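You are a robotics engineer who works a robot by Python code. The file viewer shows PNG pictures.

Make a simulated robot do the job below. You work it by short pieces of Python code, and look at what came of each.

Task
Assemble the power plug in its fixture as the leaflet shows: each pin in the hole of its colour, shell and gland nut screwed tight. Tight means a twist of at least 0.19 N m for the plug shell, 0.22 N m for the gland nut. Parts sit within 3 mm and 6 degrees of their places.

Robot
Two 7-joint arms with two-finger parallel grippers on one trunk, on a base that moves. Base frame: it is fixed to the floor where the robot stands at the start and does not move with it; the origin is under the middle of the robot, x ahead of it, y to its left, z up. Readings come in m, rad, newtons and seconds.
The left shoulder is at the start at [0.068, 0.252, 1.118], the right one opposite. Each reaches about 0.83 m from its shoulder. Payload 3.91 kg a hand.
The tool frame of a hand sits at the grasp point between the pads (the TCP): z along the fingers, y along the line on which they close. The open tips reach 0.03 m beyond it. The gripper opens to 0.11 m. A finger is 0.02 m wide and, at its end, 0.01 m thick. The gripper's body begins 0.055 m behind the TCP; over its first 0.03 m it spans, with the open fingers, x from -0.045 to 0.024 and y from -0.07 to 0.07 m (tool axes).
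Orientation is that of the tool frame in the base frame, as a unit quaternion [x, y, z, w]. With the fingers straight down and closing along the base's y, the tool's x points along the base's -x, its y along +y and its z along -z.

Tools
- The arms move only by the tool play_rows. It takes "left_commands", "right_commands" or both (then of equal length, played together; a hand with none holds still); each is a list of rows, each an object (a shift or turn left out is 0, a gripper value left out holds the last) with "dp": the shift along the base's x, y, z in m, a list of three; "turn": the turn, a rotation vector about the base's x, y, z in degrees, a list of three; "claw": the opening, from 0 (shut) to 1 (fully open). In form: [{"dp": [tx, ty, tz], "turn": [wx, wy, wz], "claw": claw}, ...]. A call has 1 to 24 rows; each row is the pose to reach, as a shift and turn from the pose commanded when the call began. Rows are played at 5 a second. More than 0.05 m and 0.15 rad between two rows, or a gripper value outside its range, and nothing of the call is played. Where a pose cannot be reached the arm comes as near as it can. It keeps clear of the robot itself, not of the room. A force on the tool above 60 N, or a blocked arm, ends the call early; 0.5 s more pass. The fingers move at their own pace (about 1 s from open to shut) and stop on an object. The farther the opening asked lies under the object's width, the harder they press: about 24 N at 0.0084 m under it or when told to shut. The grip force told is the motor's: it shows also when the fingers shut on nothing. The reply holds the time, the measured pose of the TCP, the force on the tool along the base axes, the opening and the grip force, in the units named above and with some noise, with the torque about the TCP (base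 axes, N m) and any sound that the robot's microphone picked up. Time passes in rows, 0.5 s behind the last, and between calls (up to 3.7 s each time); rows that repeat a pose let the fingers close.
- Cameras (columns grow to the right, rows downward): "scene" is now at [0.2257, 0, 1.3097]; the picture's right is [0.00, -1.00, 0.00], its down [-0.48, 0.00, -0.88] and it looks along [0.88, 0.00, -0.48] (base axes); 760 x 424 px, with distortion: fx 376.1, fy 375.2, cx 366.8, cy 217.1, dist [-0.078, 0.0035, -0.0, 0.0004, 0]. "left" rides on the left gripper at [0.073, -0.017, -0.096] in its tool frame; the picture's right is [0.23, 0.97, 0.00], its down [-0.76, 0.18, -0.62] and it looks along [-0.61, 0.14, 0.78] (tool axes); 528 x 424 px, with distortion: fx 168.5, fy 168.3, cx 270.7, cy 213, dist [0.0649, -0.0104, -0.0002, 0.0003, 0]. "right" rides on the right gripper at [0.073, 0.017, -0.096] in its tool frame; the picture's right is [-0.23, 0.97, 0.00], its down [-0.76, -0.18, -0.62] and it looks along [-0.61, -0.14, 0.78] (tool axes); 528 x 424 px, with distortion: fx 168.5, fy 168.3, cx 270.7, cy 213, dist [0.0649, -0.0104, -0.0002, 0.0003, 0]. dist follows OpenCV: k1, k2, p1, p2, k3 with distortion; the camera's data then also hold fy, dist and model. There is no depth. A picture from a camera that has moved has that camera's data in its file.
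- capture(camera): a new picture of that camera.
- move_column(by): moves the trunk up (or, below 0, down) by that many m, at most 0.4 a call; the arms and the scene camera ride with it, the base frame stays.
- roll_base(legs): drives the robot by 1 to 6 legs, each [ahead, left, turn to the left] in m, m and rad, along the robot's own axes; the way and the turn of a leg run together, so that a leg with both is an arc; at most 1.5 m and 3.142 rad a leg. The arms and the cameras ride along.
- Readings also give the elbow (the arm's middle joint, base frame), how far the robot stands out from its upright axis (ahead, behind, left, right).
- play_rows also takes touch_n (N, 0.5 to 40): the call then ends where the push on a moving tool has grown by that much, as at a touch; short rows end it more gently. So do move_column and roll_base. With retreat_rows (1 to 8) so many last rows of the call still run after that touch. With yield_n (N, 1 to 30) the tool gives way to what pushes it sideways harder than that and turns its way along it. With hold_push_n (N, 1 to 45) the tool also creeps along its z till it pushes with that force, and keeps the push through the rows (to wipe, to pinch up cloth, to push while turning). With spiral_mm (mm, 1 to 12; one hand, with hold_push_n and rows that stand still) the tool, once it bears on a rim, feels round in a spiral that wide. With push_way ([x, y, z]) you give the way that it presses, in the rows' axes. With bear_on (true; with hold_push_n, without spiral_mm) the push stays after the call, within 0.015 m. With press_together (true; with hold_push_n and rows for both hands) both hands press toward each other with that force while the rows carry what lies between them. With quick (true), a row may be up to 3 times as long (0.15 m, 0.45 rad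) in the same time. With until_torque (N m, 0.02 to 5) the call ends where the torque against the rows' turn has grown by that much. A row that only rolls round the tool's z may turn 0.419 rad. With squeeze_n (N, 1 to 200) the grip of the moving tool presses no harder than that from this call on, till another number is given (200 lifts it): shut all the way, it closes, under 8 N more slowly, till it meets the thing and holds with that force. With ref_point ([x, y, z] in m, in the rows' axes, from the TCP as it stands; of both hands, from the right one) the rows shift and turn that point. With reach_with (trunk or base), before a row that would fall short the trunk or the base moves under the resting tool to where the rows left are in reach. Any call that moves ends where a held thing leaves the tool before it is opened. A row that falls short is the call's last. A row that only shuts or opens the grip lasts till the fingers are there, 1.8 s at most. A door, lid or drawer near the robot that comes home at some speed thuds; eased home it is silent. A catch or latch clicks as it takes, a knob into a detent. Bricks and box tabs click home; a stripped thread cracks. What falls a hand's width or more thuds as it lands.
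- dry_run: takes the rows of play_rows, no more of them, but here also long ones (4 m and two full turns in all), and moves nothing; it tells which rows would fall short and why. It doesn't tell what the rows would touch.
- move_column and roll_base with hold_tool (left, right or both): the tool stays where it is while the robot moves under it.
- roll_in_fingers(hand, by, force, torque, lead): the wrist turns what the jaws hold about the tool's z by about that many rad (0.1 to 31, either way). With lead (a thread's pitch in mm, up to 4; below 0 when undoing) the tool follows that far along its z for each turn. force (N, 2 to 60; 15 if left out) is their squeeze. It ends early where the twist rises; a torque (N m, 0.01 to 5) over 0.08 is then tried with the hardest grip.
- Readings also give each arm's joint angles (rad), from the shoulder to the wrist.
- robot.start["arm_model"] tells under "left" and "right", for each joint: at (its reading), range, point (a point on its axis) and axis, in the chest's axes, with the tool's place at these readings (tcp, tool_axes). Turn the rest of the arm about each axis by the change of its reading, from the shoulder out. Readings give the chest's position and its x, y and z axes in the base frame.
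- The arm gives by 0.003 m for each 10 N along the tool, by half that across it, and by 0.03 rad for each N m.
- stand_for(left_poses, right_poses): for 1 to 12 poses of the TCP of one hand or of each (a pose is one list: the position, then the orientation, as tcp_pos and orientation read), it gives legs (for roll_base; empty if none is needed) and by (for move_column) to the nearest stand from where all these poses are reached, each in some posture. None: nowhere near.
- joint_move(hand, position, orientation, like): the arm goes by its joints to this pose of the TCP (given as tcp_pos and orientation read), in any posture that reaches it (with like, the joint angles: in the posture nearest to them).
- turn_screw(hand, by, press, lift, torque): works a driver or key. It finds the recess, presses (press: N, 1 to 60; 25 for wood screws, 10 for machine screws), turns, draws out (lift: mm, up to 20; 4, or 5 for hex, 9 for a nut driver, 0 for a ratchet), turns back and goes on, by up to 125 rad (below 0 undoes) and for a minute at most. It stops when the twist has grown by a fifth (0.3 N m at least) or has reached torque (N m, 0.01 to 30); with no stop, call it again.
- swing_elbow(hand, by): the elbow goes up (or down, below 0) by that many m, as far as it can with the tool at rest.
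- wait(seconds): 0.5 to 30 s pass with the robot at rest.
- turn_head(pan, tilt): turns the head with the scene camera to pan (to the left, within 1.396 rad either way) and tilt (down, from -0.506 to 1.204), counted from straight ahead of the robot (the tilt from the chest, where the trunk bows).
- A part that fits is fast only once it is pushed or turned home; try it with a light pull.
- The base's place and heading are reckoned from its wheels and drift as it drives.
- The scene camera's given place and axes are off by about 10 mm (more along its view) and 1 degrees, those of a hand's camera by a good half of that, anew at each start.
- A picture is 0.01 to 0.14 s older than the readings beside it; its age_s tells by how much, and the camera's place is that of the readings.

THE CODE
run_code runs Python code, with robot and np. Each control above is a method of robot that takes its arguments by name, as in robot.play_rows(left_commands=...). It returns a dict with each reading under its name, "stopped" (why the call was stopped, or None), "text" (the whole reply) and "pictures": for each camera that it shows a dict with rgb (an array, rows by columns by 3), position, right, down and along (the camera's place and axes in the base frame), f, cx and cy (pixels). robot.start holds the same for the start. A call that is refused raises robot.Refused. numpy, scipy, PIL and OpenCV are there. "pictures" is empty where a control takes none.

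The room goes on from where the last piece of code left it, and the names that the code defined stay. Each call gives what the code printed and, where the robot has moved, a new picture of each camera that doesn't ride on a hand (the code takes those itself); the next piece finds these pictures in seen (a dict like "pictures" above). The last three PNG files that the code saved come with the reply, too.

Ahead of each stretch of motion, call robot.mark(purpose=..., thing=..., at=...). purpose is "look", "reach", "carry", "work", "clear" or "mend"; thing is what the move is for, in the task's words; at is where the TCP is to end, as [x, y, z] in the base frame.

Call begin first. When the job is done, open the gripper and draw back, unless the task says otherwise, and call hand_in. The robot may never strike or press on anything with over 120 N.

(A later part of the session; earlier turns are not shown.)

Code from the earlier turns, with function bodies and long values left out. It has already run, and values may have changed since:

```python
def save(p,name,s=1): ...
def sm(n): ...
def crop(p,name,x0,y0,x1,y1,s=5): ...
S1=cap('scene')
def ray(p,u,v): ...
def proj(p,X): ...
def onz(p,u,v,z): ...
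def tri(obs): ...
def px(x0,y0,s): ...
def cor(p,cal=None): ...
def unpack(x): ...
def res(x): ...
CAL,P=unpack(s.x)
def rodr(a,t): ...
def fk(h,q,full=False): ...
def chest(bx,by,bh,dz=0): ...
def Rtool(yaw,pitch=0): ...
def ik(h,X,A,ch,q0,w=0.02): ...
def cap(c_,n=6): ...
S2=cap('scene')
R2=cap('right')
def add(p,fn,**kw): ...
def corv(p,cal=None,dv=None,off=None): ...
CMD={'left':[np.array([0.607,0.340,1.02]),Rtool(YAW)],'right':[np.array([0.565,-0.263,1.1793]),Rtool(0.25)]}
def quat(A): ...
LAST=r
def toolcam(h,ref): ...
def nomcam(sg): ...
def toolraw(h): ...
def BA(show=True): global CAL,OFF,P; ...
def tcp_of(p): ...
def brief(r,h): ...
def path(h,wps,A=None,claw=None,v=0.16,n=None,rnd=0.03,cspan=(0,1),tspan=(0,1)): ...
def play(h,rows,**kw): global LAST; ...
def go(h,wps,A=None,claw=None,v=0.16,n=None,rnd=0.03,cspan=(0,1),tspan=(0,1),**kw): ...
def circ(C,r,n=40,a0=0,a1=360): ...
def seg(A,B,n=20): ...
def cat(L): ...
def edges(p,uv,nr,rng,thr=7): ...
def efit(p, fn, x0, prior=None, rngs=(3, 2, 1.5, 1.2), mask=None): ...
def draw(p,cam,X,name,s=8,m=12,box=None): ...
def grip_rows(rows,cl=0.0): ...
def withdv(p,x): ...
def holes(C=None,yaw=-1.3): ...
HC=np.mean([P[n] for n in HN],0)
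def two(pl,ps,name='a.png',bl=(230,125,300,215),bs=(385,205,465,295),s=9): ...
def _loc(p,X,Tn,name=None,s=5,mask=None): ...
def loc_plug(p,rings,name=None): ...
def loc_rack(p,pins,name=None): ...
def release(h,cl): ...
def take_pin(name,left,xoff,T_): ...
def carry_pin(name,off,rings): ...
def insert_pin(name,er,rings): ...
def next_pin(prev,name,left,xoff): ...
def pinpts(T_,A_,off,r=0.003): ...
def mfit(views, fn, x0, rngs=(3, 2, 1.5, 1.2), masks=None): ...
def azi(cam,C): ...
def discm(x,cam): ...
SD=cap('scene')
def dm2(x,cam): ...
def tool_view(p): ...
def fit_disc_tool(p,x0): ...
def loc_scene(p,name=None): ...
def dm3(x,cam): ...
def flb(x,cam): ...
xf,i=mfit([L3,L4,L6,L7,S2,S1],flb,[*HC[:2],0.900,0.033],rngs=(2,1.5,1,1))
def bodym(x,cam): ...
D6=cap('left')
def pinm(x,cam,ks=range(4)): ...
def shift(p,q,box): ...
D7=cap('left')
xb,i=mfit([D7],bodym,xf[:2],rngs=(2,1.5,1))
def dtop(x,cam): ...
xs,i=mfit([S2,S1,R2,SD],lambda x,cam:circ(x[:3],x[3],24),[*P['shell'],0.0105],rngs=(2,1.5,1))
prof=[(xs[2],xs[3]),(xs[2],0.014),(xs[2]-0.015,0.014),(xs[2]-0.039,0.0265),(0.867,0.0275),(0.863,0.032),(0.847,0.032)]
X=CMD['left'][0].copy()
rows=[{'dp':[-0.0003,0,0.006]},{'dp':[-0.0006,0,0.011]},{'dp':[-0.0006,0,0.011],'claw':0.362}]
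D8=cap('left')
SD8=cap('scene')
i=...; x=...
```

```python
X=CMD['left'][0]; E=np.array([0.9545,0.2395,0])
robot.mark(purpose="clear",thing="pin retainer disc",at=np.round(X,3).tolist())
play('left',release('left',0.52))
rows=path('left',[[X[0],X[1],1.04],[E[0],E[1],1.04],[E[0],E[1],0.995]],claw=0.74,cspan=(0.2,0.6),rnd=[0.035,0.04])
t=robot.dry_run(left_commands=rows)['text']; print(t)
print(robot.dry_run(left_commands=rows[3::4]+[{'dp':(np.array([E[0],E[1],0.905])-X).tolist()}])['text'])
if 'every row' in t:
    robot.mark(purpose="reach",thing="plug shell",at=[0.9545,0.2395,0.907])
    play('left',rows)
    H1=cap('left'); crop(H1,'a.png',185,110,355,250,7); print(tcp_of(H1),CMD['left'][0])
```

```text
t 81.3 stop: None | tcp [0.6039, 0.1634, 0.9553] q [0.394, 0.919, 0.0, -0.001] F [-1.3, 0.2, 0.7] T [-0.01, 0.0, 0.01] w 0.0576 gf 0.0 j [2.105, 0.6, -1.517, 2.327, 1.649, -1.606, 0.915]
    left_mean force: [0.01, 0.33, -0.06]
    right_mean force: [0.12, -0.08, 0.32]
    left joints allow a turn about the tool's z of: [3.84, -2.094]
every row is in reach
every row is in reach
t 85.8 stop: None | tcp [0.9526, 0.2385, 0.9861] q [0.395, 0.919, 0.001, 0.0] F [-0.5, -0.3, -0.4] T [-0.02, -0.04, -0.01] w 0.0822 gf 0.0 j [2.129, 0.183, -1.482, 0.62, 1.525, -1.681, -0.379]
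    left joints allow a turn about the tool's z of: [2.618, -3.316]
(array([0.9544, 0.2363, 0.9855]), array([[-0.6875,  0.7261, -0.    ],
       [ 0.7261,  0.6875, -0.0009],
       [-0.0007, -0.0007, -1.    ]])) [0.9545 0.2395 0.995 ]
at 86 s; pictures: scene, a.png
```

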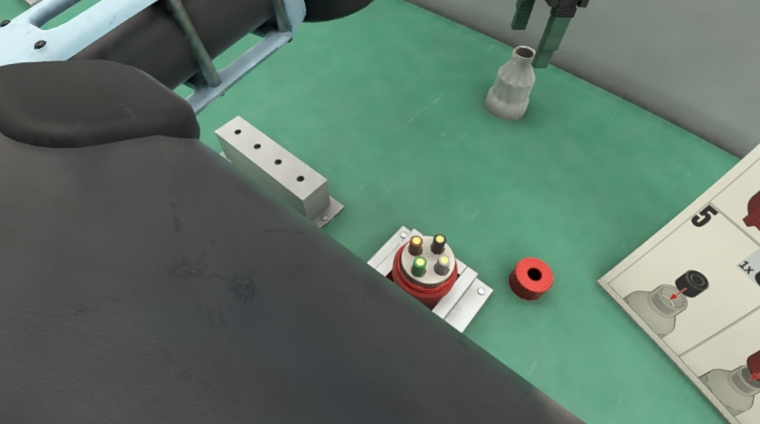

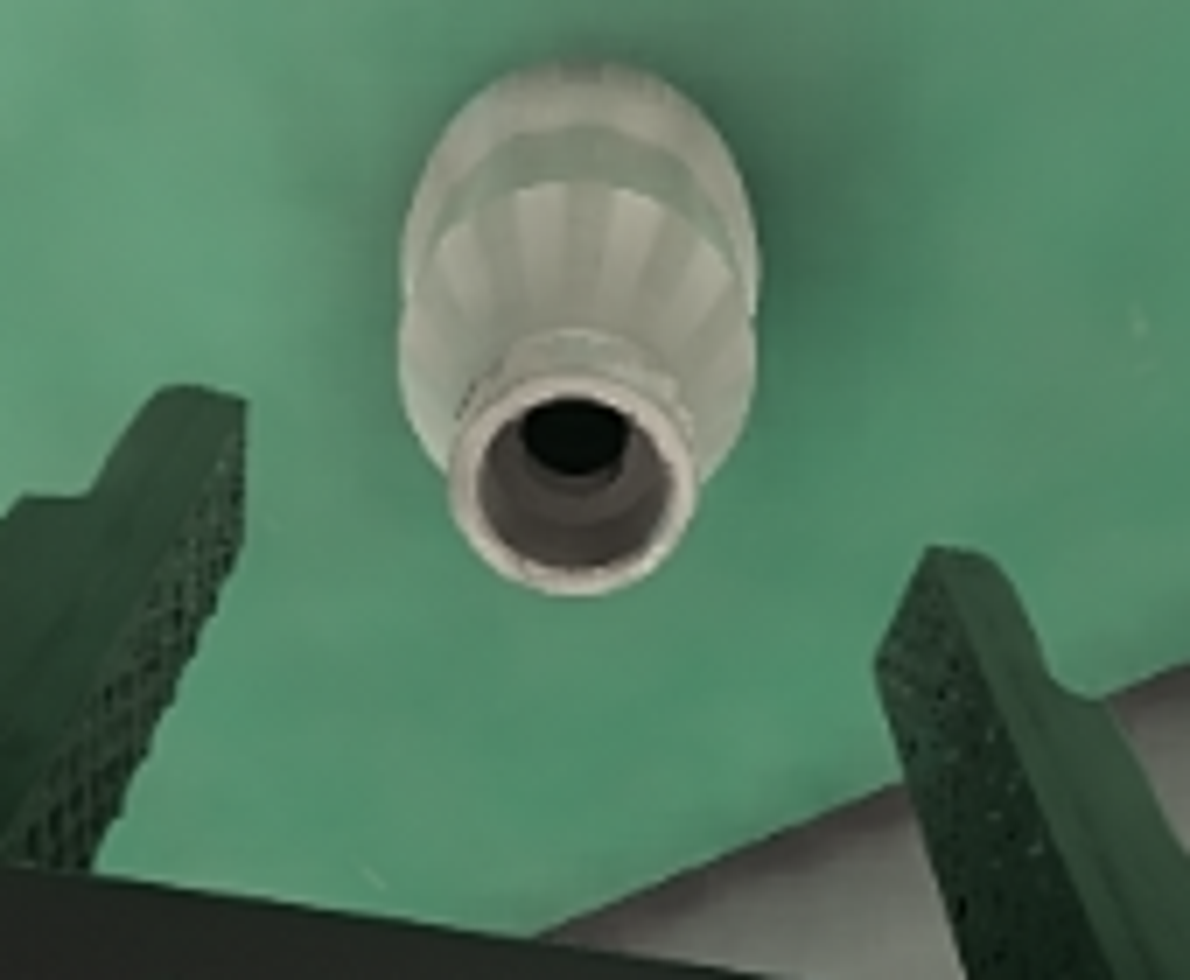

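```python
CMD['left'][0]=np.array([0.9528,0.2381,0.9862])
SH=cap('scene'); loc_scene(SH)
H1['dv']=np.array([0,0,0,0,0,-0.0008])
xs,i=mfit([H1,S2,S1,R2,SH],lambda x,cam:circ(x[:3],x[3],30),[*P['shell'],0.012],rngs=(2.5,1.5,1)); print('shell bore',xs,i)
xs1,i=mfit([H1],lambda x,cam:cat([circ([x[0],x[1],xs[2]],x[2],30),circ([x[0],x[1],xs[2]],x[3],30,azi(cam,xs)-80,azi(cam,xs)+80)]),[*xs[:2],0.012,0.0155],rngs=(2.5,1.5,1)); print('H1 top',xs1,i)
xs2,i=mfit([H1,S2,SH],lambda x,cam:circ([xs1[0],xs1[1],x[0]],x[1],30,azi(cam,xs)+105,azi(cam,xs)+255),[0.846,0.033],rngs=(2.5,1.5,1)); print('bottom',xs2,i)
xs3,i=mfit([H1,S2,SH],lambda x,cam:circ([xs1[0],xs1[1],x[0]],x[1],40,azi(cam,xs)+60,azi(cam,xs)+300),[0.902,0.027],rngs=(2.5,1.5,1)); print('shoulder',xs3,i)
draw(H1,corv(H1),np.vstack([circ([xs1[0],xs1[1],z],r_,36)[0] for z,r_ in[(xs[2],xs1[2]),(xs[2],xs1[3]),xs2,xs3]]),'a.png',12)
T_,A_=tcp_of(H1); print(np.r_[xs1[:2],xs[2]]-T_)
```

```text
loc [ 0.6 -0.2 -0.7] (110, 110, 0.19)
shell bore [0.955  0.2387 0.9405 0.0121] ([19, 30, 30, 30, 30], 0.21)
H1 top [0.9538 0.2373 0.013  0.0152] ([37], 0.28)
bottom [0.841  0.0302] ([27, 27, 28], 0.27)
shoulder [0.9028 0.027 ] ([20, 31, 33], 0.3)
a.png origin 232 106 scale 12
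[-0.0005  0.001  -0.0442]
at 86 s; pictures: a.png
```

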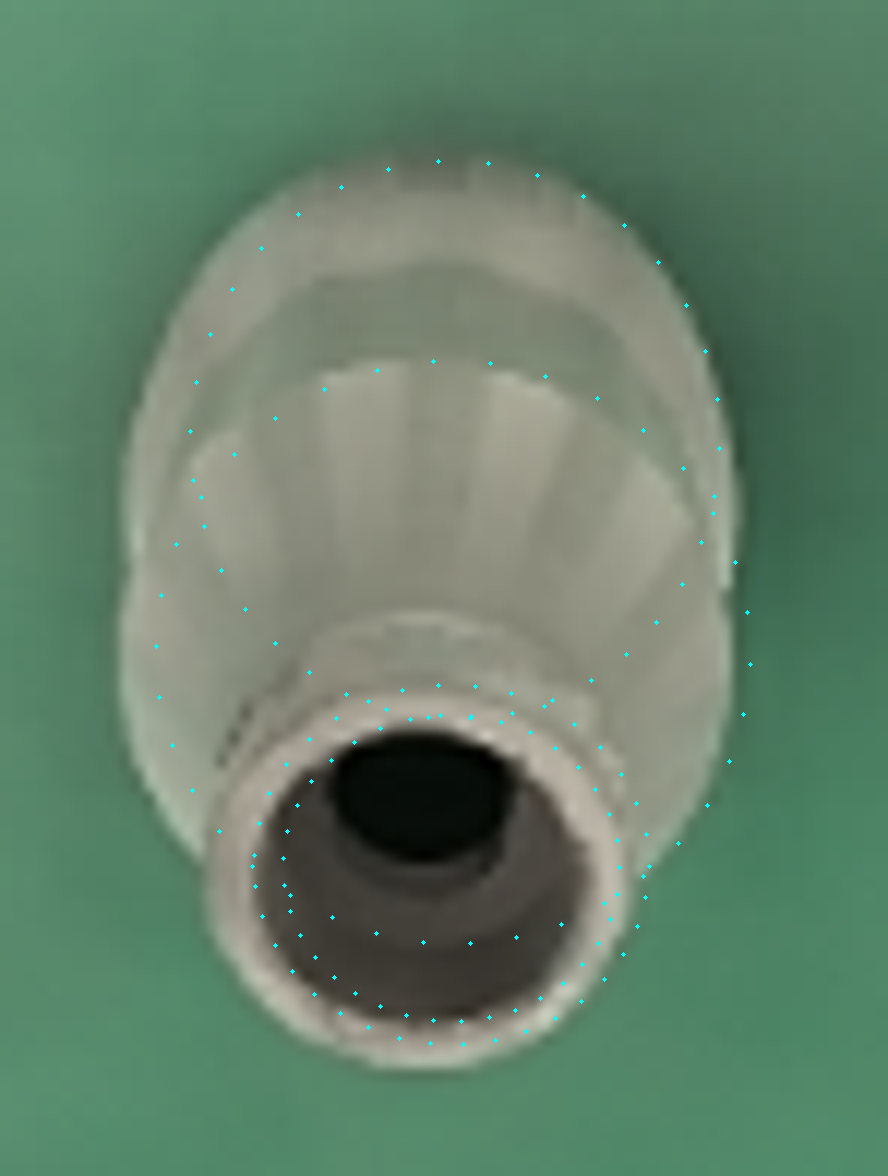

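```python
c0=onz(corv(H1),266.9,178.0,xs[2]); print(c0)
xs1,i=mfit([H1],lambda x,cam:cat([circ([x[0],x[1],xs[2]],x[2],30),circ([x[0],x[1],xs[2]],x[3],30,azi(cam,xs)-80,azi(cam,xs)+80)]),[*c0[:2],0.013,0.016],rngs=(1.5,1.2,1)); print('H1 top',xs1,i)
xs2,i=mfit([H1],lambda x,cam:circ([xs1[0],xs1[1],x[0]],x[1],30,azi(cam,xs)+115,azi(cam,xs)+245),[0.845,0.033],rngs=(2.5,1.5,1)); print('bottom',xs2,i)
xs3,i=mfit([H1],lambda x,cam:circ([xs1[0],xs1[1],x[0]],x[1],40,azi(cam,xs)+60,azi(cam,xs)+300),[0.902,0.0275],rngs=(2.5,1.5,1)); print('shoulder',xs3,i)
draw(H1,corv(H1),np.vstack([circ([xs1[0],xs1[1],z],r_,36)[0] for z,r_ in[(xs[2],xs1[2]),(xs[2],xs1[3]),xs2,xs3]]),'a.png',12)
T_,A_=tcp_of(H1); print(np.r_[xs1[:2],xs[2]]-T_)
```

```text
[0.9522 0.2359 0.9405]
H1 top [0.9532 0.2346 0.0126 0.0164] ([57], 0.1)
bottom [0.8443 0.0327] ([27], 0.15)
shoulder [0.9029 0.028 ] ([37], 0.1)
a.png origin 229 105 scale 12
[-0.0012 -0.0017 -0.0442]
at 86 s; pictures: a.png
```

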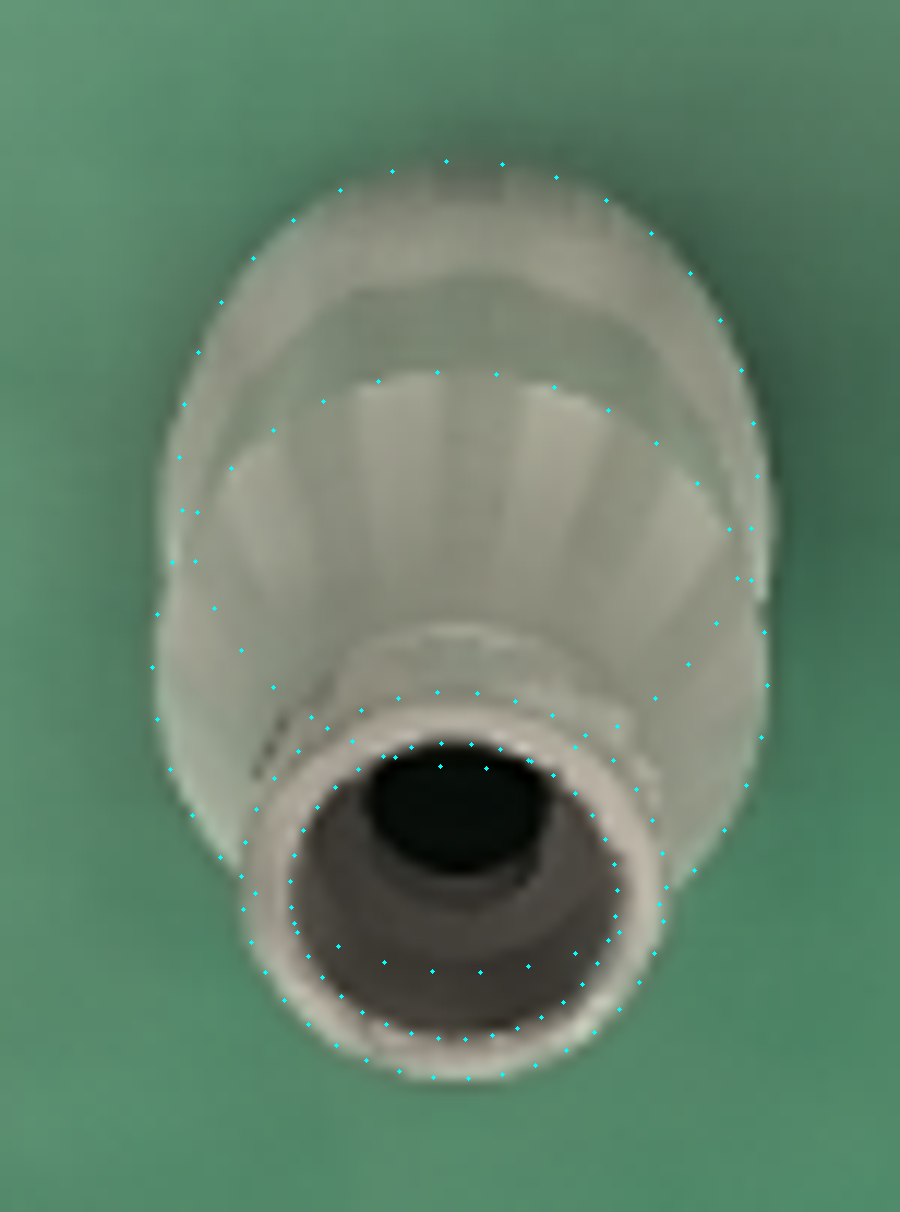

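```python
X=CMD['left'][0]
go('left',[X+[-0.0012,-0.0017,-0.079]],claw=0.64)
H2=cap('left'); q=tool_view(H2)
def shm(x,cam):
    return cat([circ([x[0],x[1],x[2]],xs3[1],50,-13-105,-13+105),circ([x[0],x[1],x[2]+xs3[0]-xs2[0]],xs2[1],30,-13-55,-13+55),circ([x[0],x[1],x[2]+xs3[0]-xs[2]],xs1[2],12,-13-45,-13+45)])
xt,i=mfit([q],shm,[0,0,0.003],rngs=(2.5,1.5,1)); print(xt,i); draw(q,corv(q),shm(xt,0)[0],'a.png',9,m=20)
```

```text
t 87.2 stop: None | tcp [0.952, 0.2373, 0.9073] q [0.395, 0.919, 0.002, 0.0] F [0.3, -0.5, -0.2] T [0.01, 0.01, 0.01] w 0.0703 gf 0.1 j [2.021, 0.199, -1.536, 0.658, 1.522, -1.555, -0.356]
    left joints allow a turn about the tool's z of: [2.618, -3.316]
[ 0.0002 -0.0005  0.0034] ([87], 0.18)
a.png origin 209 115 scale 9
at 87 s; pictures: scene, a.png
```

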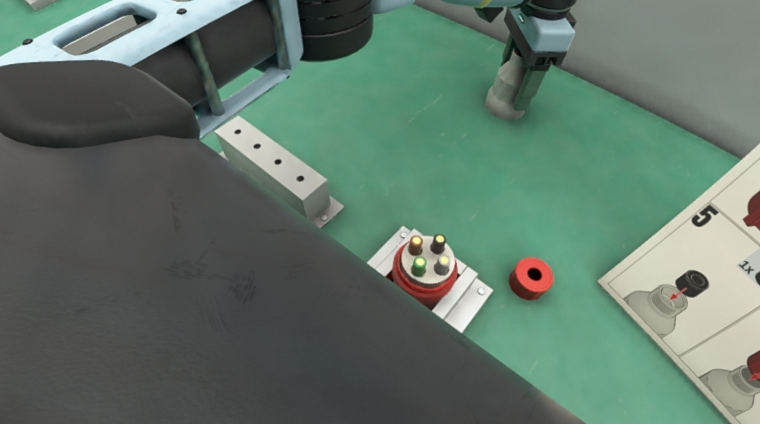

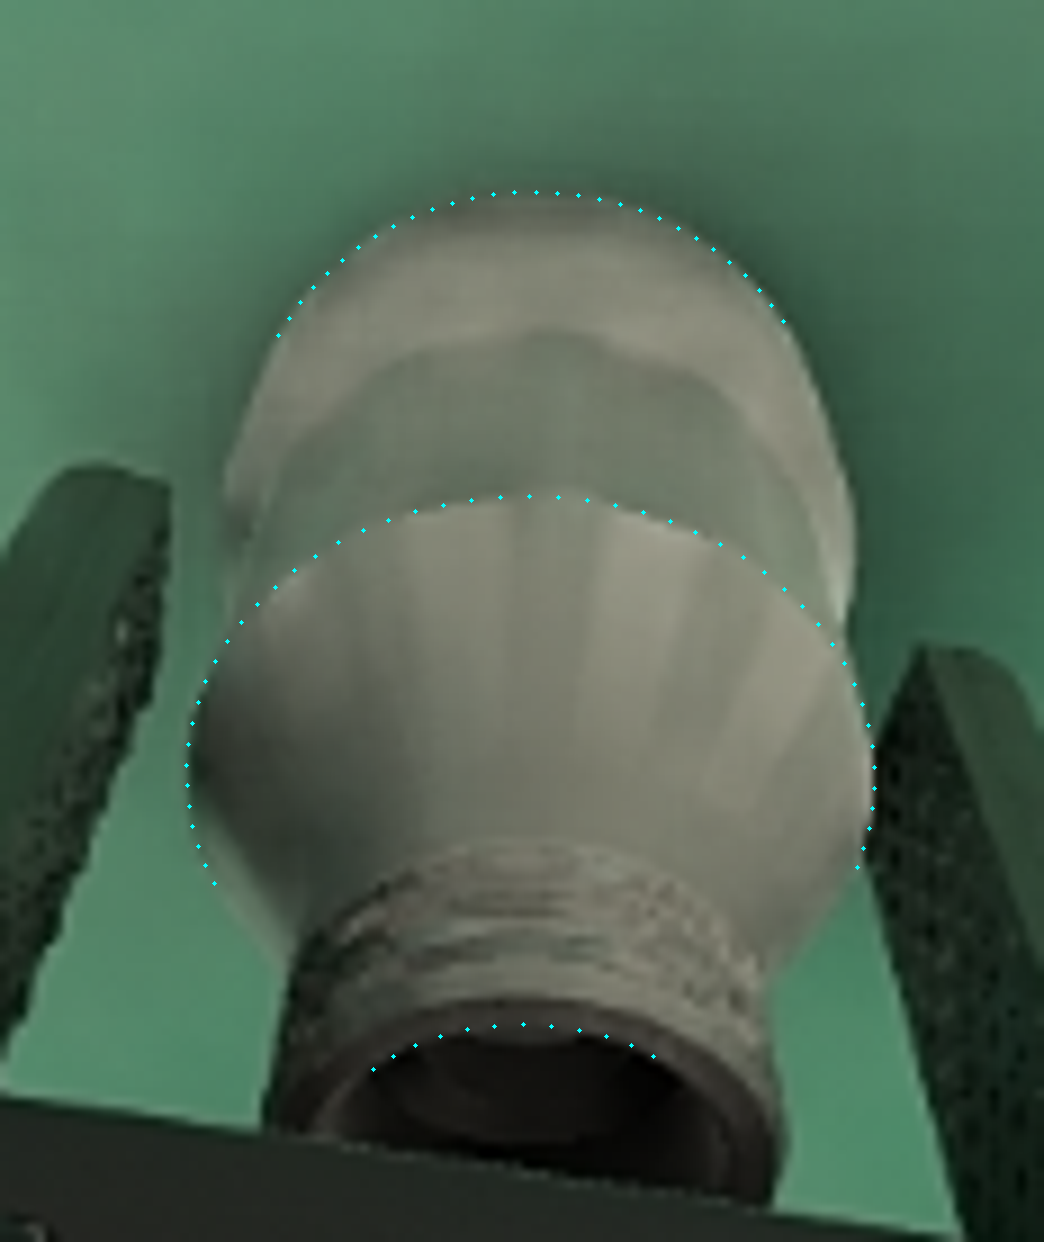

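```python
r=play('left',release('left',0.0))
assert 0.05<r['left_gripper_width']<0.06
X=CMD['left'][0]; E=np.array([0.6056-0.0016,0.1634+0.0008,0])
rows=path('left',[[X[0],X[1],0.985],[0.70,0.185,1.055],[E[0],E[1],1.055],[E[0],E[1],1.002]],rnd=[0.05,0.04,0.022])
t=robot.dry_run(left_commands=rows)['text']; print(t)
if 'every row' in t:
    robot.mark(purpose="carry",thing="plug shell",at=[0.604,0.164,0.982])
    play('left',rows)
    H3=cap('left'); SH3=cap('scene'); T_,A_=loc_plug(H3,[],'b.png'); q=tool_view(H3)
    xt,i=mfit([q],shm,xt,rngs=(2.5,1.5,1)); print(xt,i); draw(q,corv(q),shm(xt,0)[0],'a.png',8,m=20)
    print('shell bottom',T_+A_@[xt[0],xt[1],xt[2]+0.0586])
```

```text
t 88.2 stop: None | tcp [0.9515, 0.2369, 0.9074] q [0.395, 0.919, 0.002, 0.0] F [-0.2, 0.4, 0.5] T [0.03, 0.0, 0.02] w 0.0546 gf 24.1 j [2.019, 0.199, -1.536, 0.658, 1.52, -1.553, -0.356]
    left_mean force: [0.05, 0.01, -0.16]
    right_mean force: [0.04, -0.24, 0.07]
    left joints allow a turn about the tool's z of: [2.618, -3.316]
every row is in reach
t 92.9 stop: None | tcp [0.6031, 0.1646, 1.0025] q [0.395, 0.919, 0.002, 0.0] F [-0.8, -0.9, -0.1] T [0.01, 0.01, 0.0] w 0.0546 gf 24.1 j [2.189, 0.599, -1.428, 2.302, 1.791, -1.662, 0.906]
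    left joints allow a turn about the tool's z of: [3.84, -2.094]
b.png origin 198 59 scale 5
loc [ 1.1  1.9 -0.4] (54, 60, 0.1) tcp [0.6056 0.1649 1.0025] z [ 0.0012  0.0014 -1.    ] minus cmd [1.6 0.7 0.5]
[ 0.0009 -0.0003  0.0006] ([73], 0.26)
a.png origin 208 115 scale 8
shell bottom [0.6048 0.1654 0.9433]
at 93 s; pictures: scene, b.png, a.png
```

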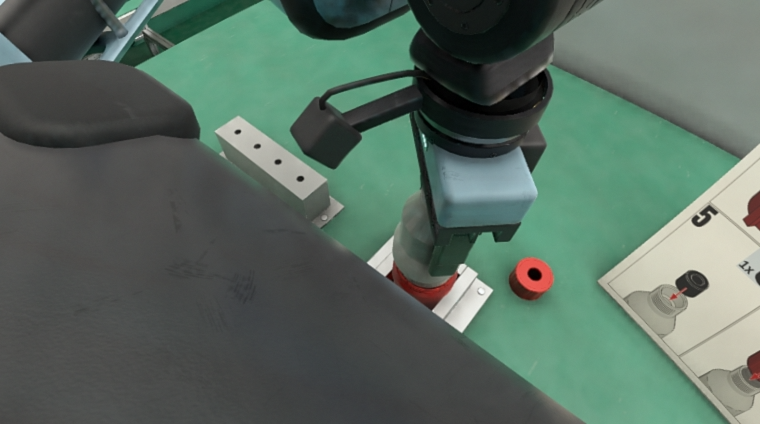

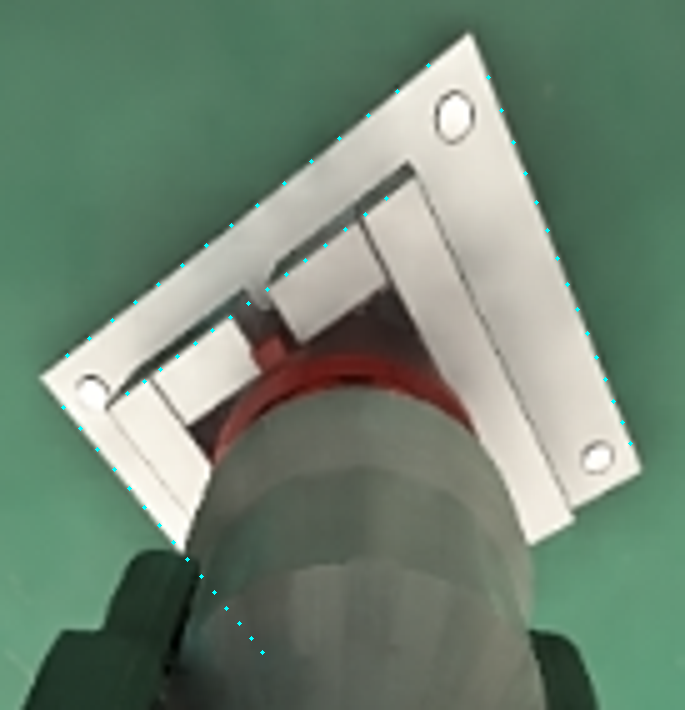

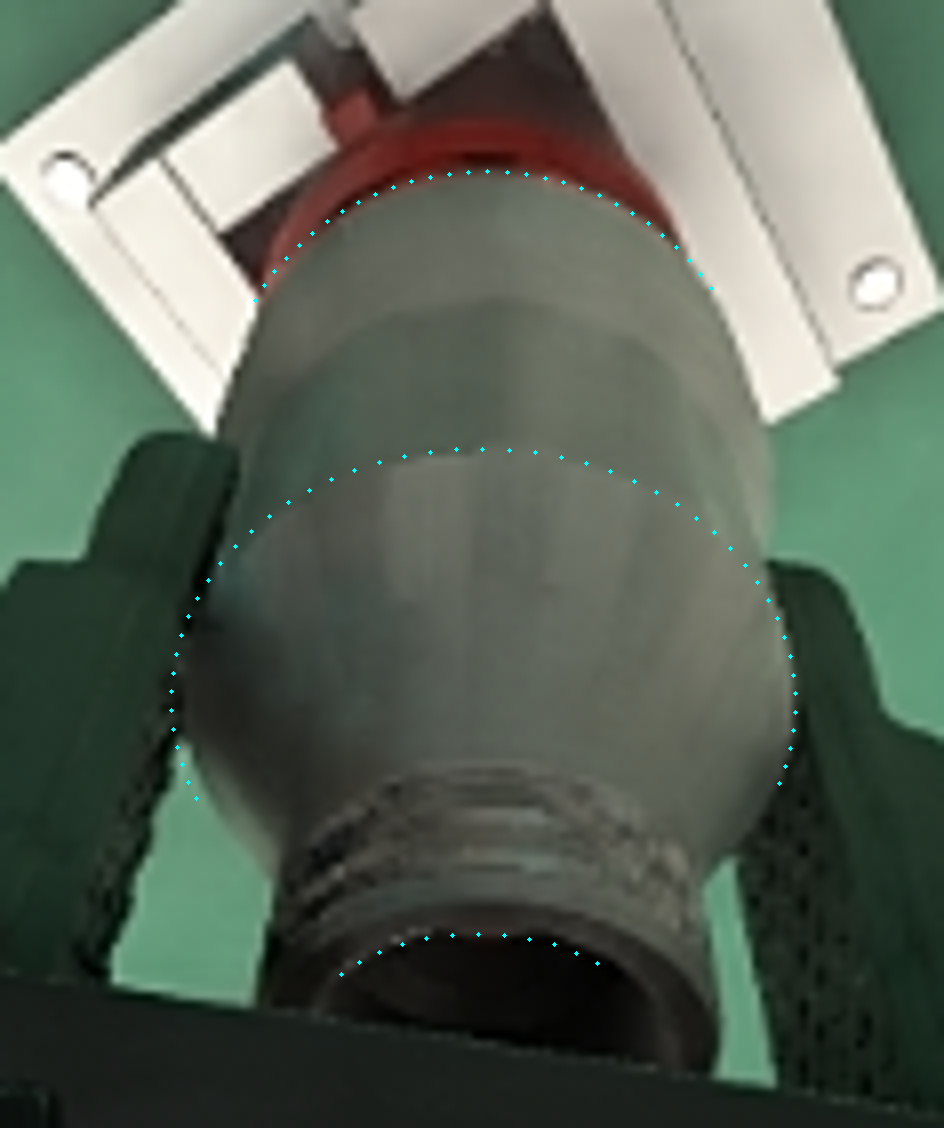

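```python
loc_scene(SH3)
q2=tool_view(H2); q3=tool_view(H3)
for nm,z,r_,sp in [('bottom',0.0034+0.0586,xs2[1],50),('shoulder',0.0034,xs3[1],60),('bore',0.0034-0.0376,xs1[2],45)]:
    print(nm,[mfit([q],lambda x,cam:circ([x[0],x[1],z],r_,30,-13-sp,-13+sp),[x0_,0],rngs=(2,1.5,1)) for q,x0_ in ((q2,0),(q3,-0.002 if nm=='bore' else -0.0005))])
pts=np.vstack([circ(T_+A_@[x_,0,z],r_,48)[0] for x_,z,r_ in[(0,0.062,xs2[1]),(-0.0003,0.046,xs2[1]),(-0.0012,0.0034,xs3[1])]]+[circ([*xb,xf[2]],xf[3],48)[0]])
draw(SH3,corv(SH3),pts,'a.png',9,m=10)
print(mfit([H3],bodym,xb,rngs=(1.5,1,1)))
```

```text
loc [ 0.6 -0.  -0.7] (109, 110, 0.12)
bottom [(array([ 0.0003, -0.0004]), ([29], 0.16)), (array([0.0004, 0.0002]), ([28], 0.18))]
shoulder [(array([ 0.0001, -0.0006]), ([27], 0.16)), (array([-0.0005,  0.0004]), ([21], 0.15))]
bore [(array([ 0.0001, -0.0006]), ([29], 0.07)), (array([-0.0011,  0.0008]), ([25], 0.1))]
a.png origin 381 178 scale 9
(array([0.6054, 0.1634]), ([42], 0.26))
at 93 s; pictures: a.png
```

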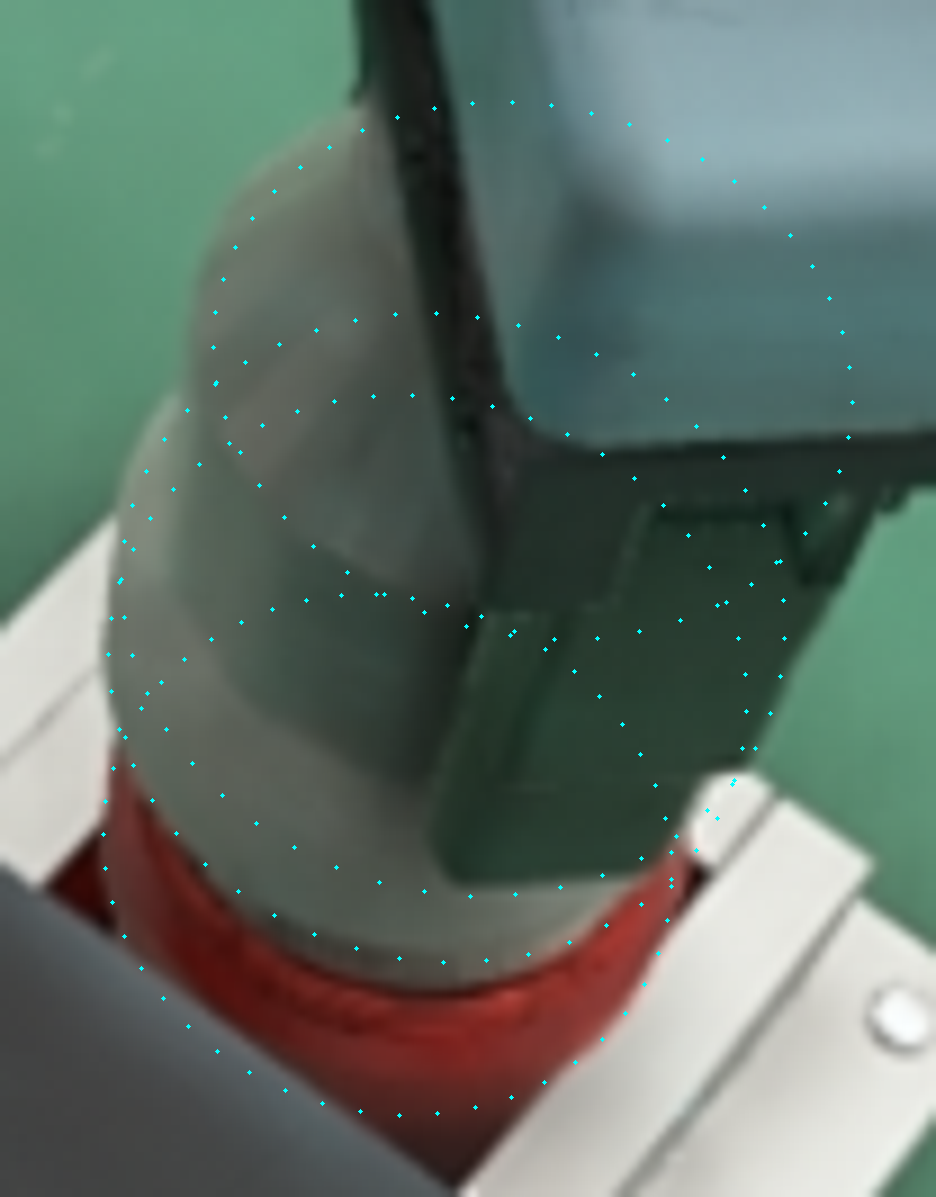

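```python
def mouth(x,cam):
    az=azi(cam,HC)
    return circ(x[:3],x[3],40,az+110,az+225) if cam['cam']=='scene' else circ(x[:3],x[3],40,az+125,az+235)
xm,i=mfit([H3,SH3],mouth,[0.604,0.1635,0.940,0.033],rngs=(3,2,1.5,1)); print('mouth',xm,i)
for r_ in (0.033,0.0335,0.034): print(r_,mfit([H3,SH3],lambda x,cam:mouth(np.r_[x,r_],cam),xm[:3],rngs=(2,1.5,1)))
print('body scene',mfit([SH3],lambda x,cam:circ([*x,xf[2]],xf[3],30,azi(cam,HC)+100,azi(cam,HC)+260),xb,rngs=(1.5,1,1)),mfit([SH],lambda x,cam:circ([*x,xf[2]],xf[3],30,azi(cam,HC)+100,azi(cam,HC)+260),xb,rngs=(1.5,1,1)))
print('on table',mfit([H1],lambda x,cam:circ([xs1[0],xs1[1],x[0]],x[1],30,azi(cam,xs)+80,azi(cam,xs)+115),[0.862,0.0335],rngs=(2,1.5,1)))
draw(SH3,corv(SH3),circ(xm[:3],xm[3],48)[0],'a.png',9,m=10); draw(H3,corv(H3),circ(xm[:3],xm[3],48)[0],'b.png',9,m=10)
```

```text
mouth [0.6073 0.1634 0.9359 0.0341] ([37, 34], 0.26)
0.033 (array([0.6076, 0.1641, 0.9319]), ([39, 33], 0.19))
0.0335 (array([0.6079, 0.1638, 0.9324]), ([39, 32], 0.18))
0.034 (array([0.6081, 0.1635, 0.9335]), ([37, 33], 0.21))
body scene (array([0.6052, 0.1637]), ([21], 0.25)) (array([0.605 , 0.1636]), ([21], 0.33))
on table (array([0.8625, 0.0325]), ([30], 0.1))
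a.png origin 383 212 scale 9
b.png origin 225 125 scale 9
at 93 s; pictures: a.png, b.png
```

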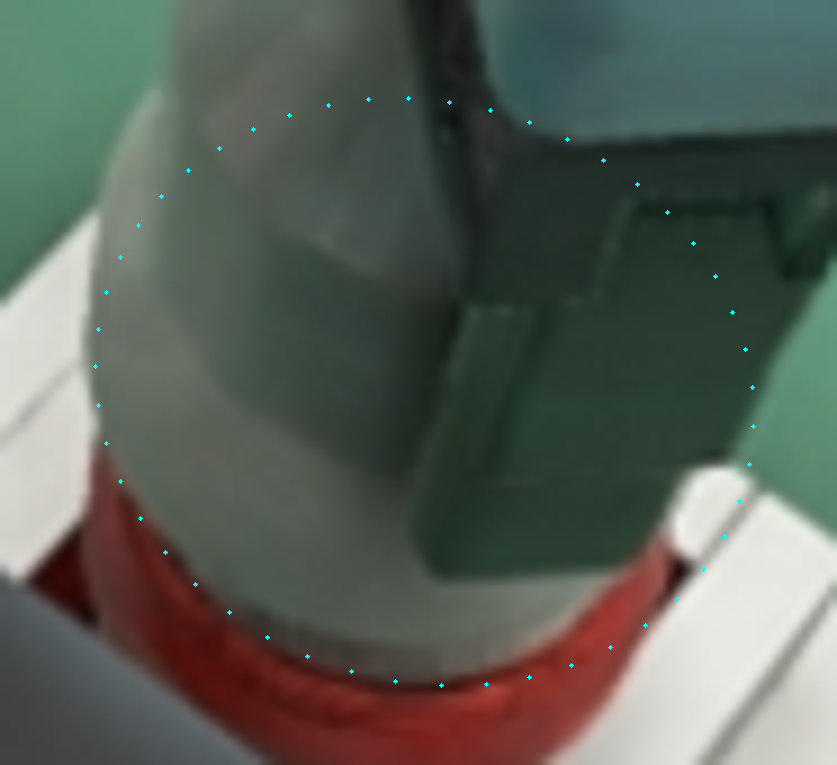

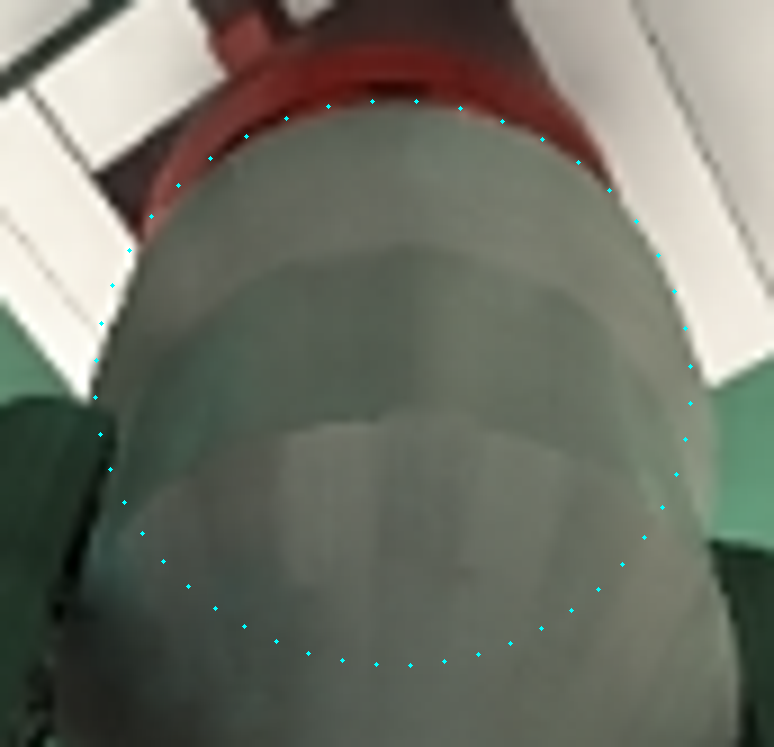

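```python
robot.mark(purpose="work",thing="plug shell",at=[0.604,0.163,0.972])
X=CMD['left'][0].copy(); d_=[0.0002,-0.0018]
rows=[{'dp':[d_[0],d_[1],z]} for z in np.r_[-0.004,np.linspace(-0.004,-0.034,9)[1:]]]
r=play('left',rows,touch_n=4); CMD['left'][0][:2]=X[:2]+d_
H4=cap('left'); SH4=cap('scene'); T_,A_=loc_plug(H4,[]); two(H4,SH4,bl=(205,115,335,245),bs=(370,185,480,315),s=6)
print(mfit([tool_view(H4)],shm,xt,rngs=(2,1.5,1)))
```

```text
(commanded pose reset from the reading)
t 94.8 stop: stopped in row 7 (left hand): the force on the tool changed by as much as was asked; the commanded pose now lies on the row's line, as far along as the tool got | tcp [0.6042, 0.1638, 0.9817] q [0.395, 0.919, 0.002, 0.0] F [-0.6, 0.3, 0.2] T [0.02, -0.01, 0.0] w 0.0546 gf 24.1 j [2.147, 0.593, -1.461, 2.314, 1.726, -1.642, 0.915]
    left joints allow a turn about the tool's z of: [3.84, -2.094]
    stopped in row 7 (left hand): the force on the tool changed by as much as was asked; the commanded pose now lies on the row's line, as far along as the tool got
loc [ 0.5  0.4 -0.6] (52, 60, 0.1) tcp [0.6054 0.1627 0.9811] z [ 0.0016  0.0033 -1.    ] minus cmd [ 1.2  0.3 -0.6]
(array([0.0005, 0.0002, 0.002 ]), ([74], 0.16))
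at 95 s; pictures: scene, a.png
```

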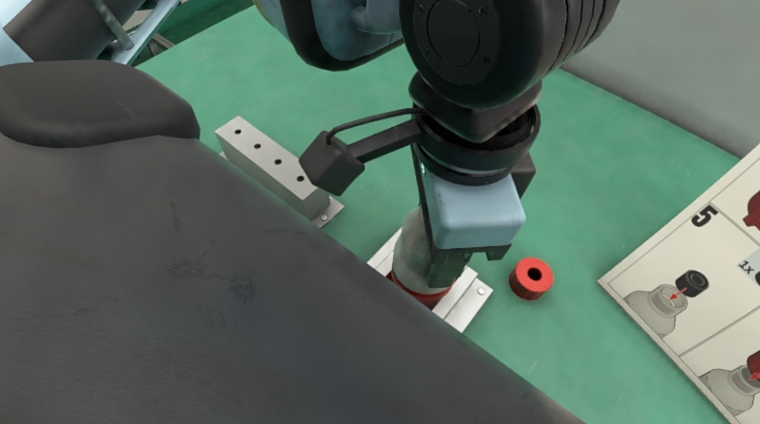

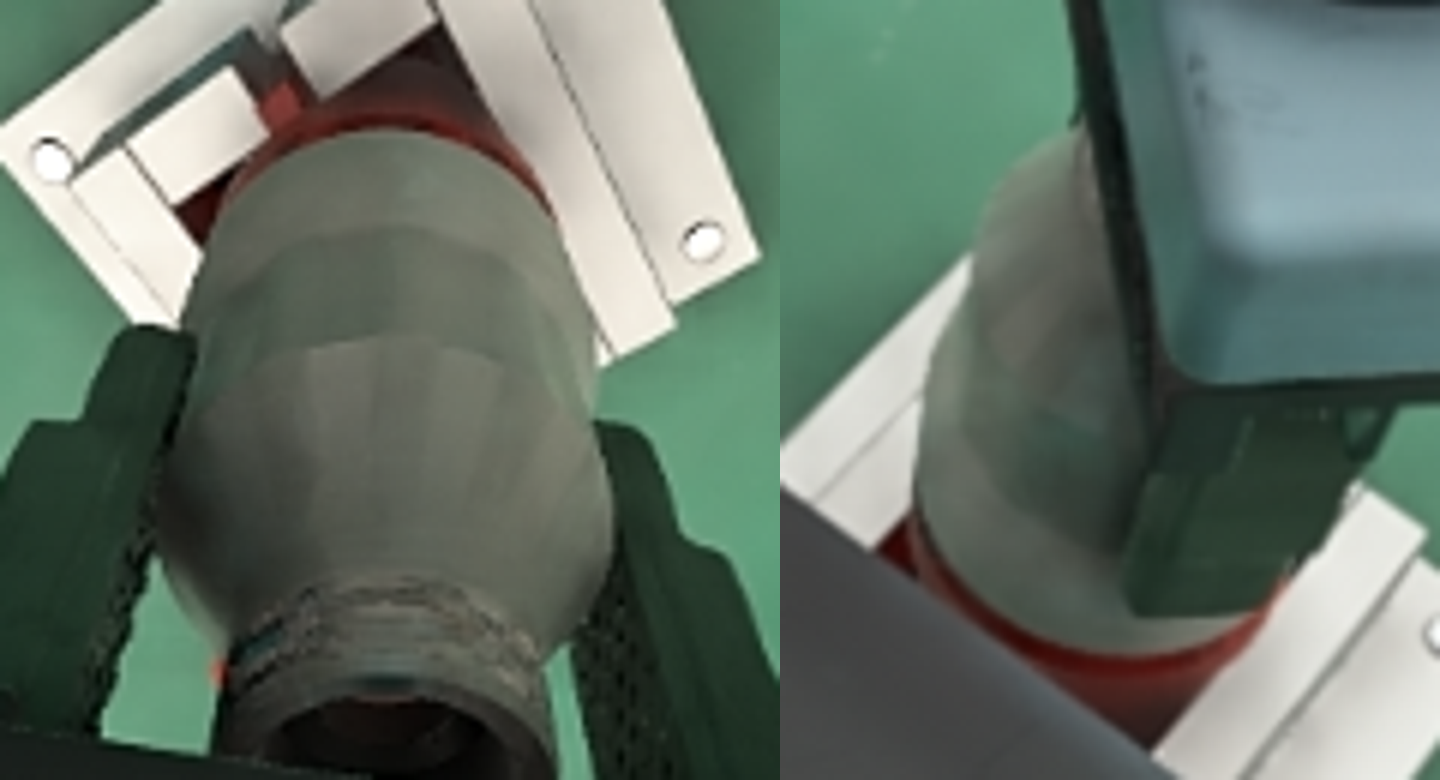

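```python
X=CMD['left'][0].copy()
rows=[{'dp':[0,0,0],'turn':[0,0,-a_]} for a_ in [0,6,18]+list(range(36,199,18))]
print(robot.dry_run(left_commands=rows)['text'])
r=play('left',rows,hold_push_n=7,until_torque=0.3); CMD['left'][0][:2]=X[:2]
H5=cap('left'); SH5=cap('scene'); two(H5,SH5,bl=(205,115,335,245),bs=(370,185,480,315),s=6); print(tcp_of(H5))
```

```text
every row is in reach
(commanded pose reset from the reading)
t 98.0 stop: None | tcp [0.6023, 0.1644, 0.9805] q [0.848, -0.531, -0.004, -0.001] F [-3.4, 4.5, 4.6] T [0.14, 0.35, 0.02] w 0.0546 gf 23.9 j [1.953, 0.564, -1.271, 2.318, 1.672, -1.815, -2.513]
    left joints allow a turn about the tool's z of: [0.349, -5.585]
(array([0.6028, 0.1644, 0.9815]), array([[ 0.4361, -0.8999, -0.0062],
       [-0.8999, -0.4361,  0.0065],
       [-0.0085,  0.0027, -1.    ]]))
at 98 s; pictures: scene, a.png
```

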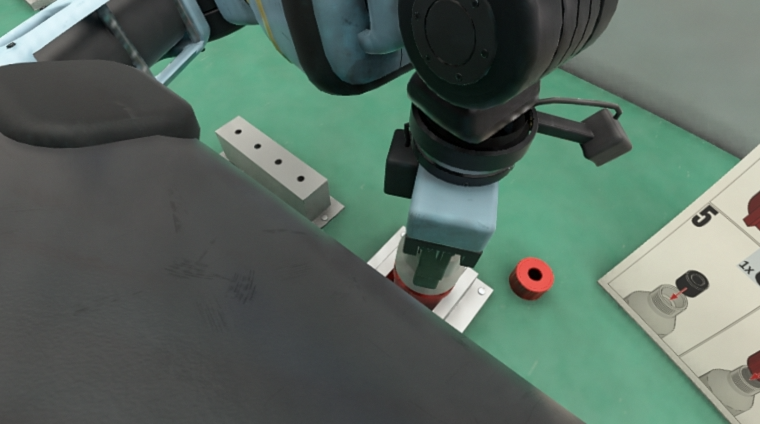

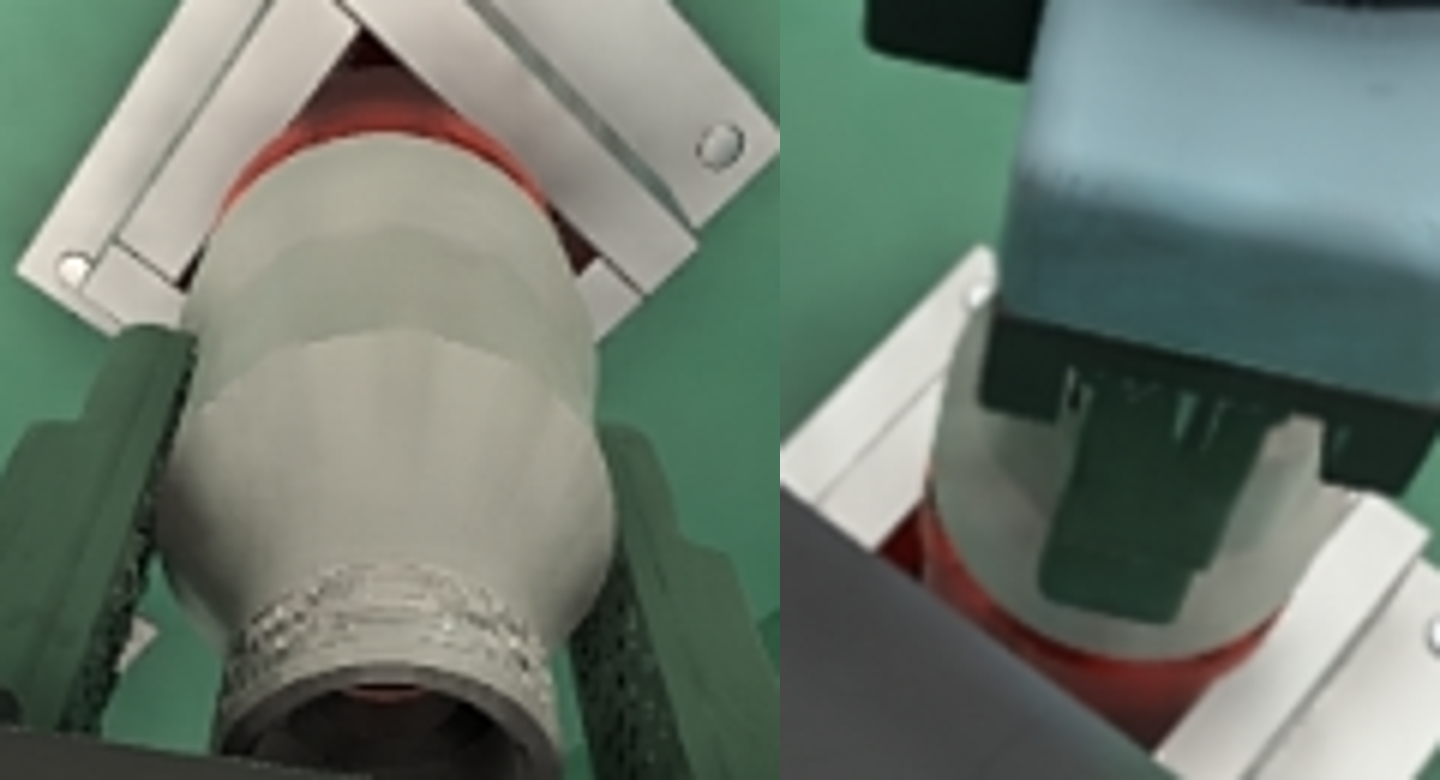

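```python
def loc_fix(p,name=None,x0=None):
    cv=[]
    for g in (['fixNL','fixFL','fixFR','fixNR'],['ftNL','ftFL','ftFR','ftNR']):
        cv+=[seg(P[g[k]],P[g[(k+1)%4]],20) for k in range(4)]
    X,Tn=cat(cv)
    m=lambda uv:~((np.abs(uv[:,0]-270)<48+np.clip(uv[:,1]-165,0,100)*0.7)&(uv[:,1]>150))&(uv[:,1]<222)
    x,i=efit(p,lambda x:(corv(p,dv=np.r_[0,0,0,x]),X,Tn),np.zeros(3) if x0 is None else x0,mask=m,rngs=(3,3,2,1.5,1.2)); p['dv']=np.r_[0,0,0,x]
    if name: draw(p,corv(p),X,name,6)
    T_,A_=tcp_of(p); print('loc',np.round(x*1000,1),i,'tcp',T_,'z',A_[:,2]); return T_,A_
def shell_axis(p,xs0):
    q=tool_view(p); T_,A_=tcp_of(p); out=[]
    for (nm,z,r_,sp),x0_ in zip([('bottom',0.0034+0.0586,xs2[1],50),('shoulder',0.0034,xs3[1],60),('bore',0.0034-0.0376,xs1[2],45)],xs0):
        x,i=mfit([q],lambda x,cam:circ([x[0],x[1],z],r_,30,-13-sp,-13+sp),[x0_,0],rngs=(2,1.5,1)); print('  ',nm,np.round(x*1000,1),i,T_+A_@[x[0],x[1],z])
loc_fix(H4); shell_axis(H4,[0,-0.0005,-0.001]); print('body',mfit([H4],bodym,xb,rngs=(1.5,1,1)))
loc_fix(H5,'a.png'); shell_axis(H5,[0,0.001,0.002]); print('body',mfit([H5],bodym,xb,rngs=(1.5,1,1)))
def fkb(r,h='left'):
    C=np.array(r['chest position']); M=np.array(r['chest axes']).T; X,A=fk(h,r[h+'_joint angles']); return C+M@X,M@A
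print(fkb(LAST)); print(fkb(dict(LAST,**{'left_joint angles':[2.147, 0.593, -1.461, 2.314, 1.726, -1.642, 0.915]})))
```

```text
loc [ 0.5  0.5 -0.6] (82, 160, 0.12) tcp [0.6054 0.1628 0.9811] z [ 0.0016  0.0033 -1.    ]
   bottom [0.2 0.3] ([29], 0.08) [0.6056 0.1634 0.9191]
   shoulder [-0.4  0.4] ([22], 0.3) [0.606  0.1628 0.9777]
   bore [-0.9  0.7] ([26], 0.13) [0.6065 0.1626 1.0153]
body (array([0.6048, 0.1638]), ([53], 0.21))
a.png origin 198 54 scale 6
loc [ 3.9 -2.7 -1.9] (83, 160, 0.1) tcp [0.6067 0.1617 0.9796] z [-0.0062  0.0065 -1.    ]
   bottom [-0.4  0.2] ([30], 0.1) [0.606  0.1623 0.9176]
   shoulder [0.4 0.6] ([28], 0.22) [0.6063 0.1612 0.9762]
   bore [3.  0.1] ([29], 0.18) [0.6081 0.1588 1.0138]
body (array([0.6056, 0.1646]), ([41], 0.46))
(array([0.6011, 0.1647, 0.981 ]), array([[ 0.4359, -0.8999, -0.0051],
       [-0.9   , -0.436 ,  0.0051],
       [-0.0069,  0.0023, -1.    ]]))
(array([0.6029, 0.1632, 0.9824]), array([[-0.6891,  0.7246,  0.0018],
       [ 0.7247,  0.6892,  0.0028],
       [ 0.0008,  0.0033, -1.    ]]))
at 98 s; pictures: a.png
```

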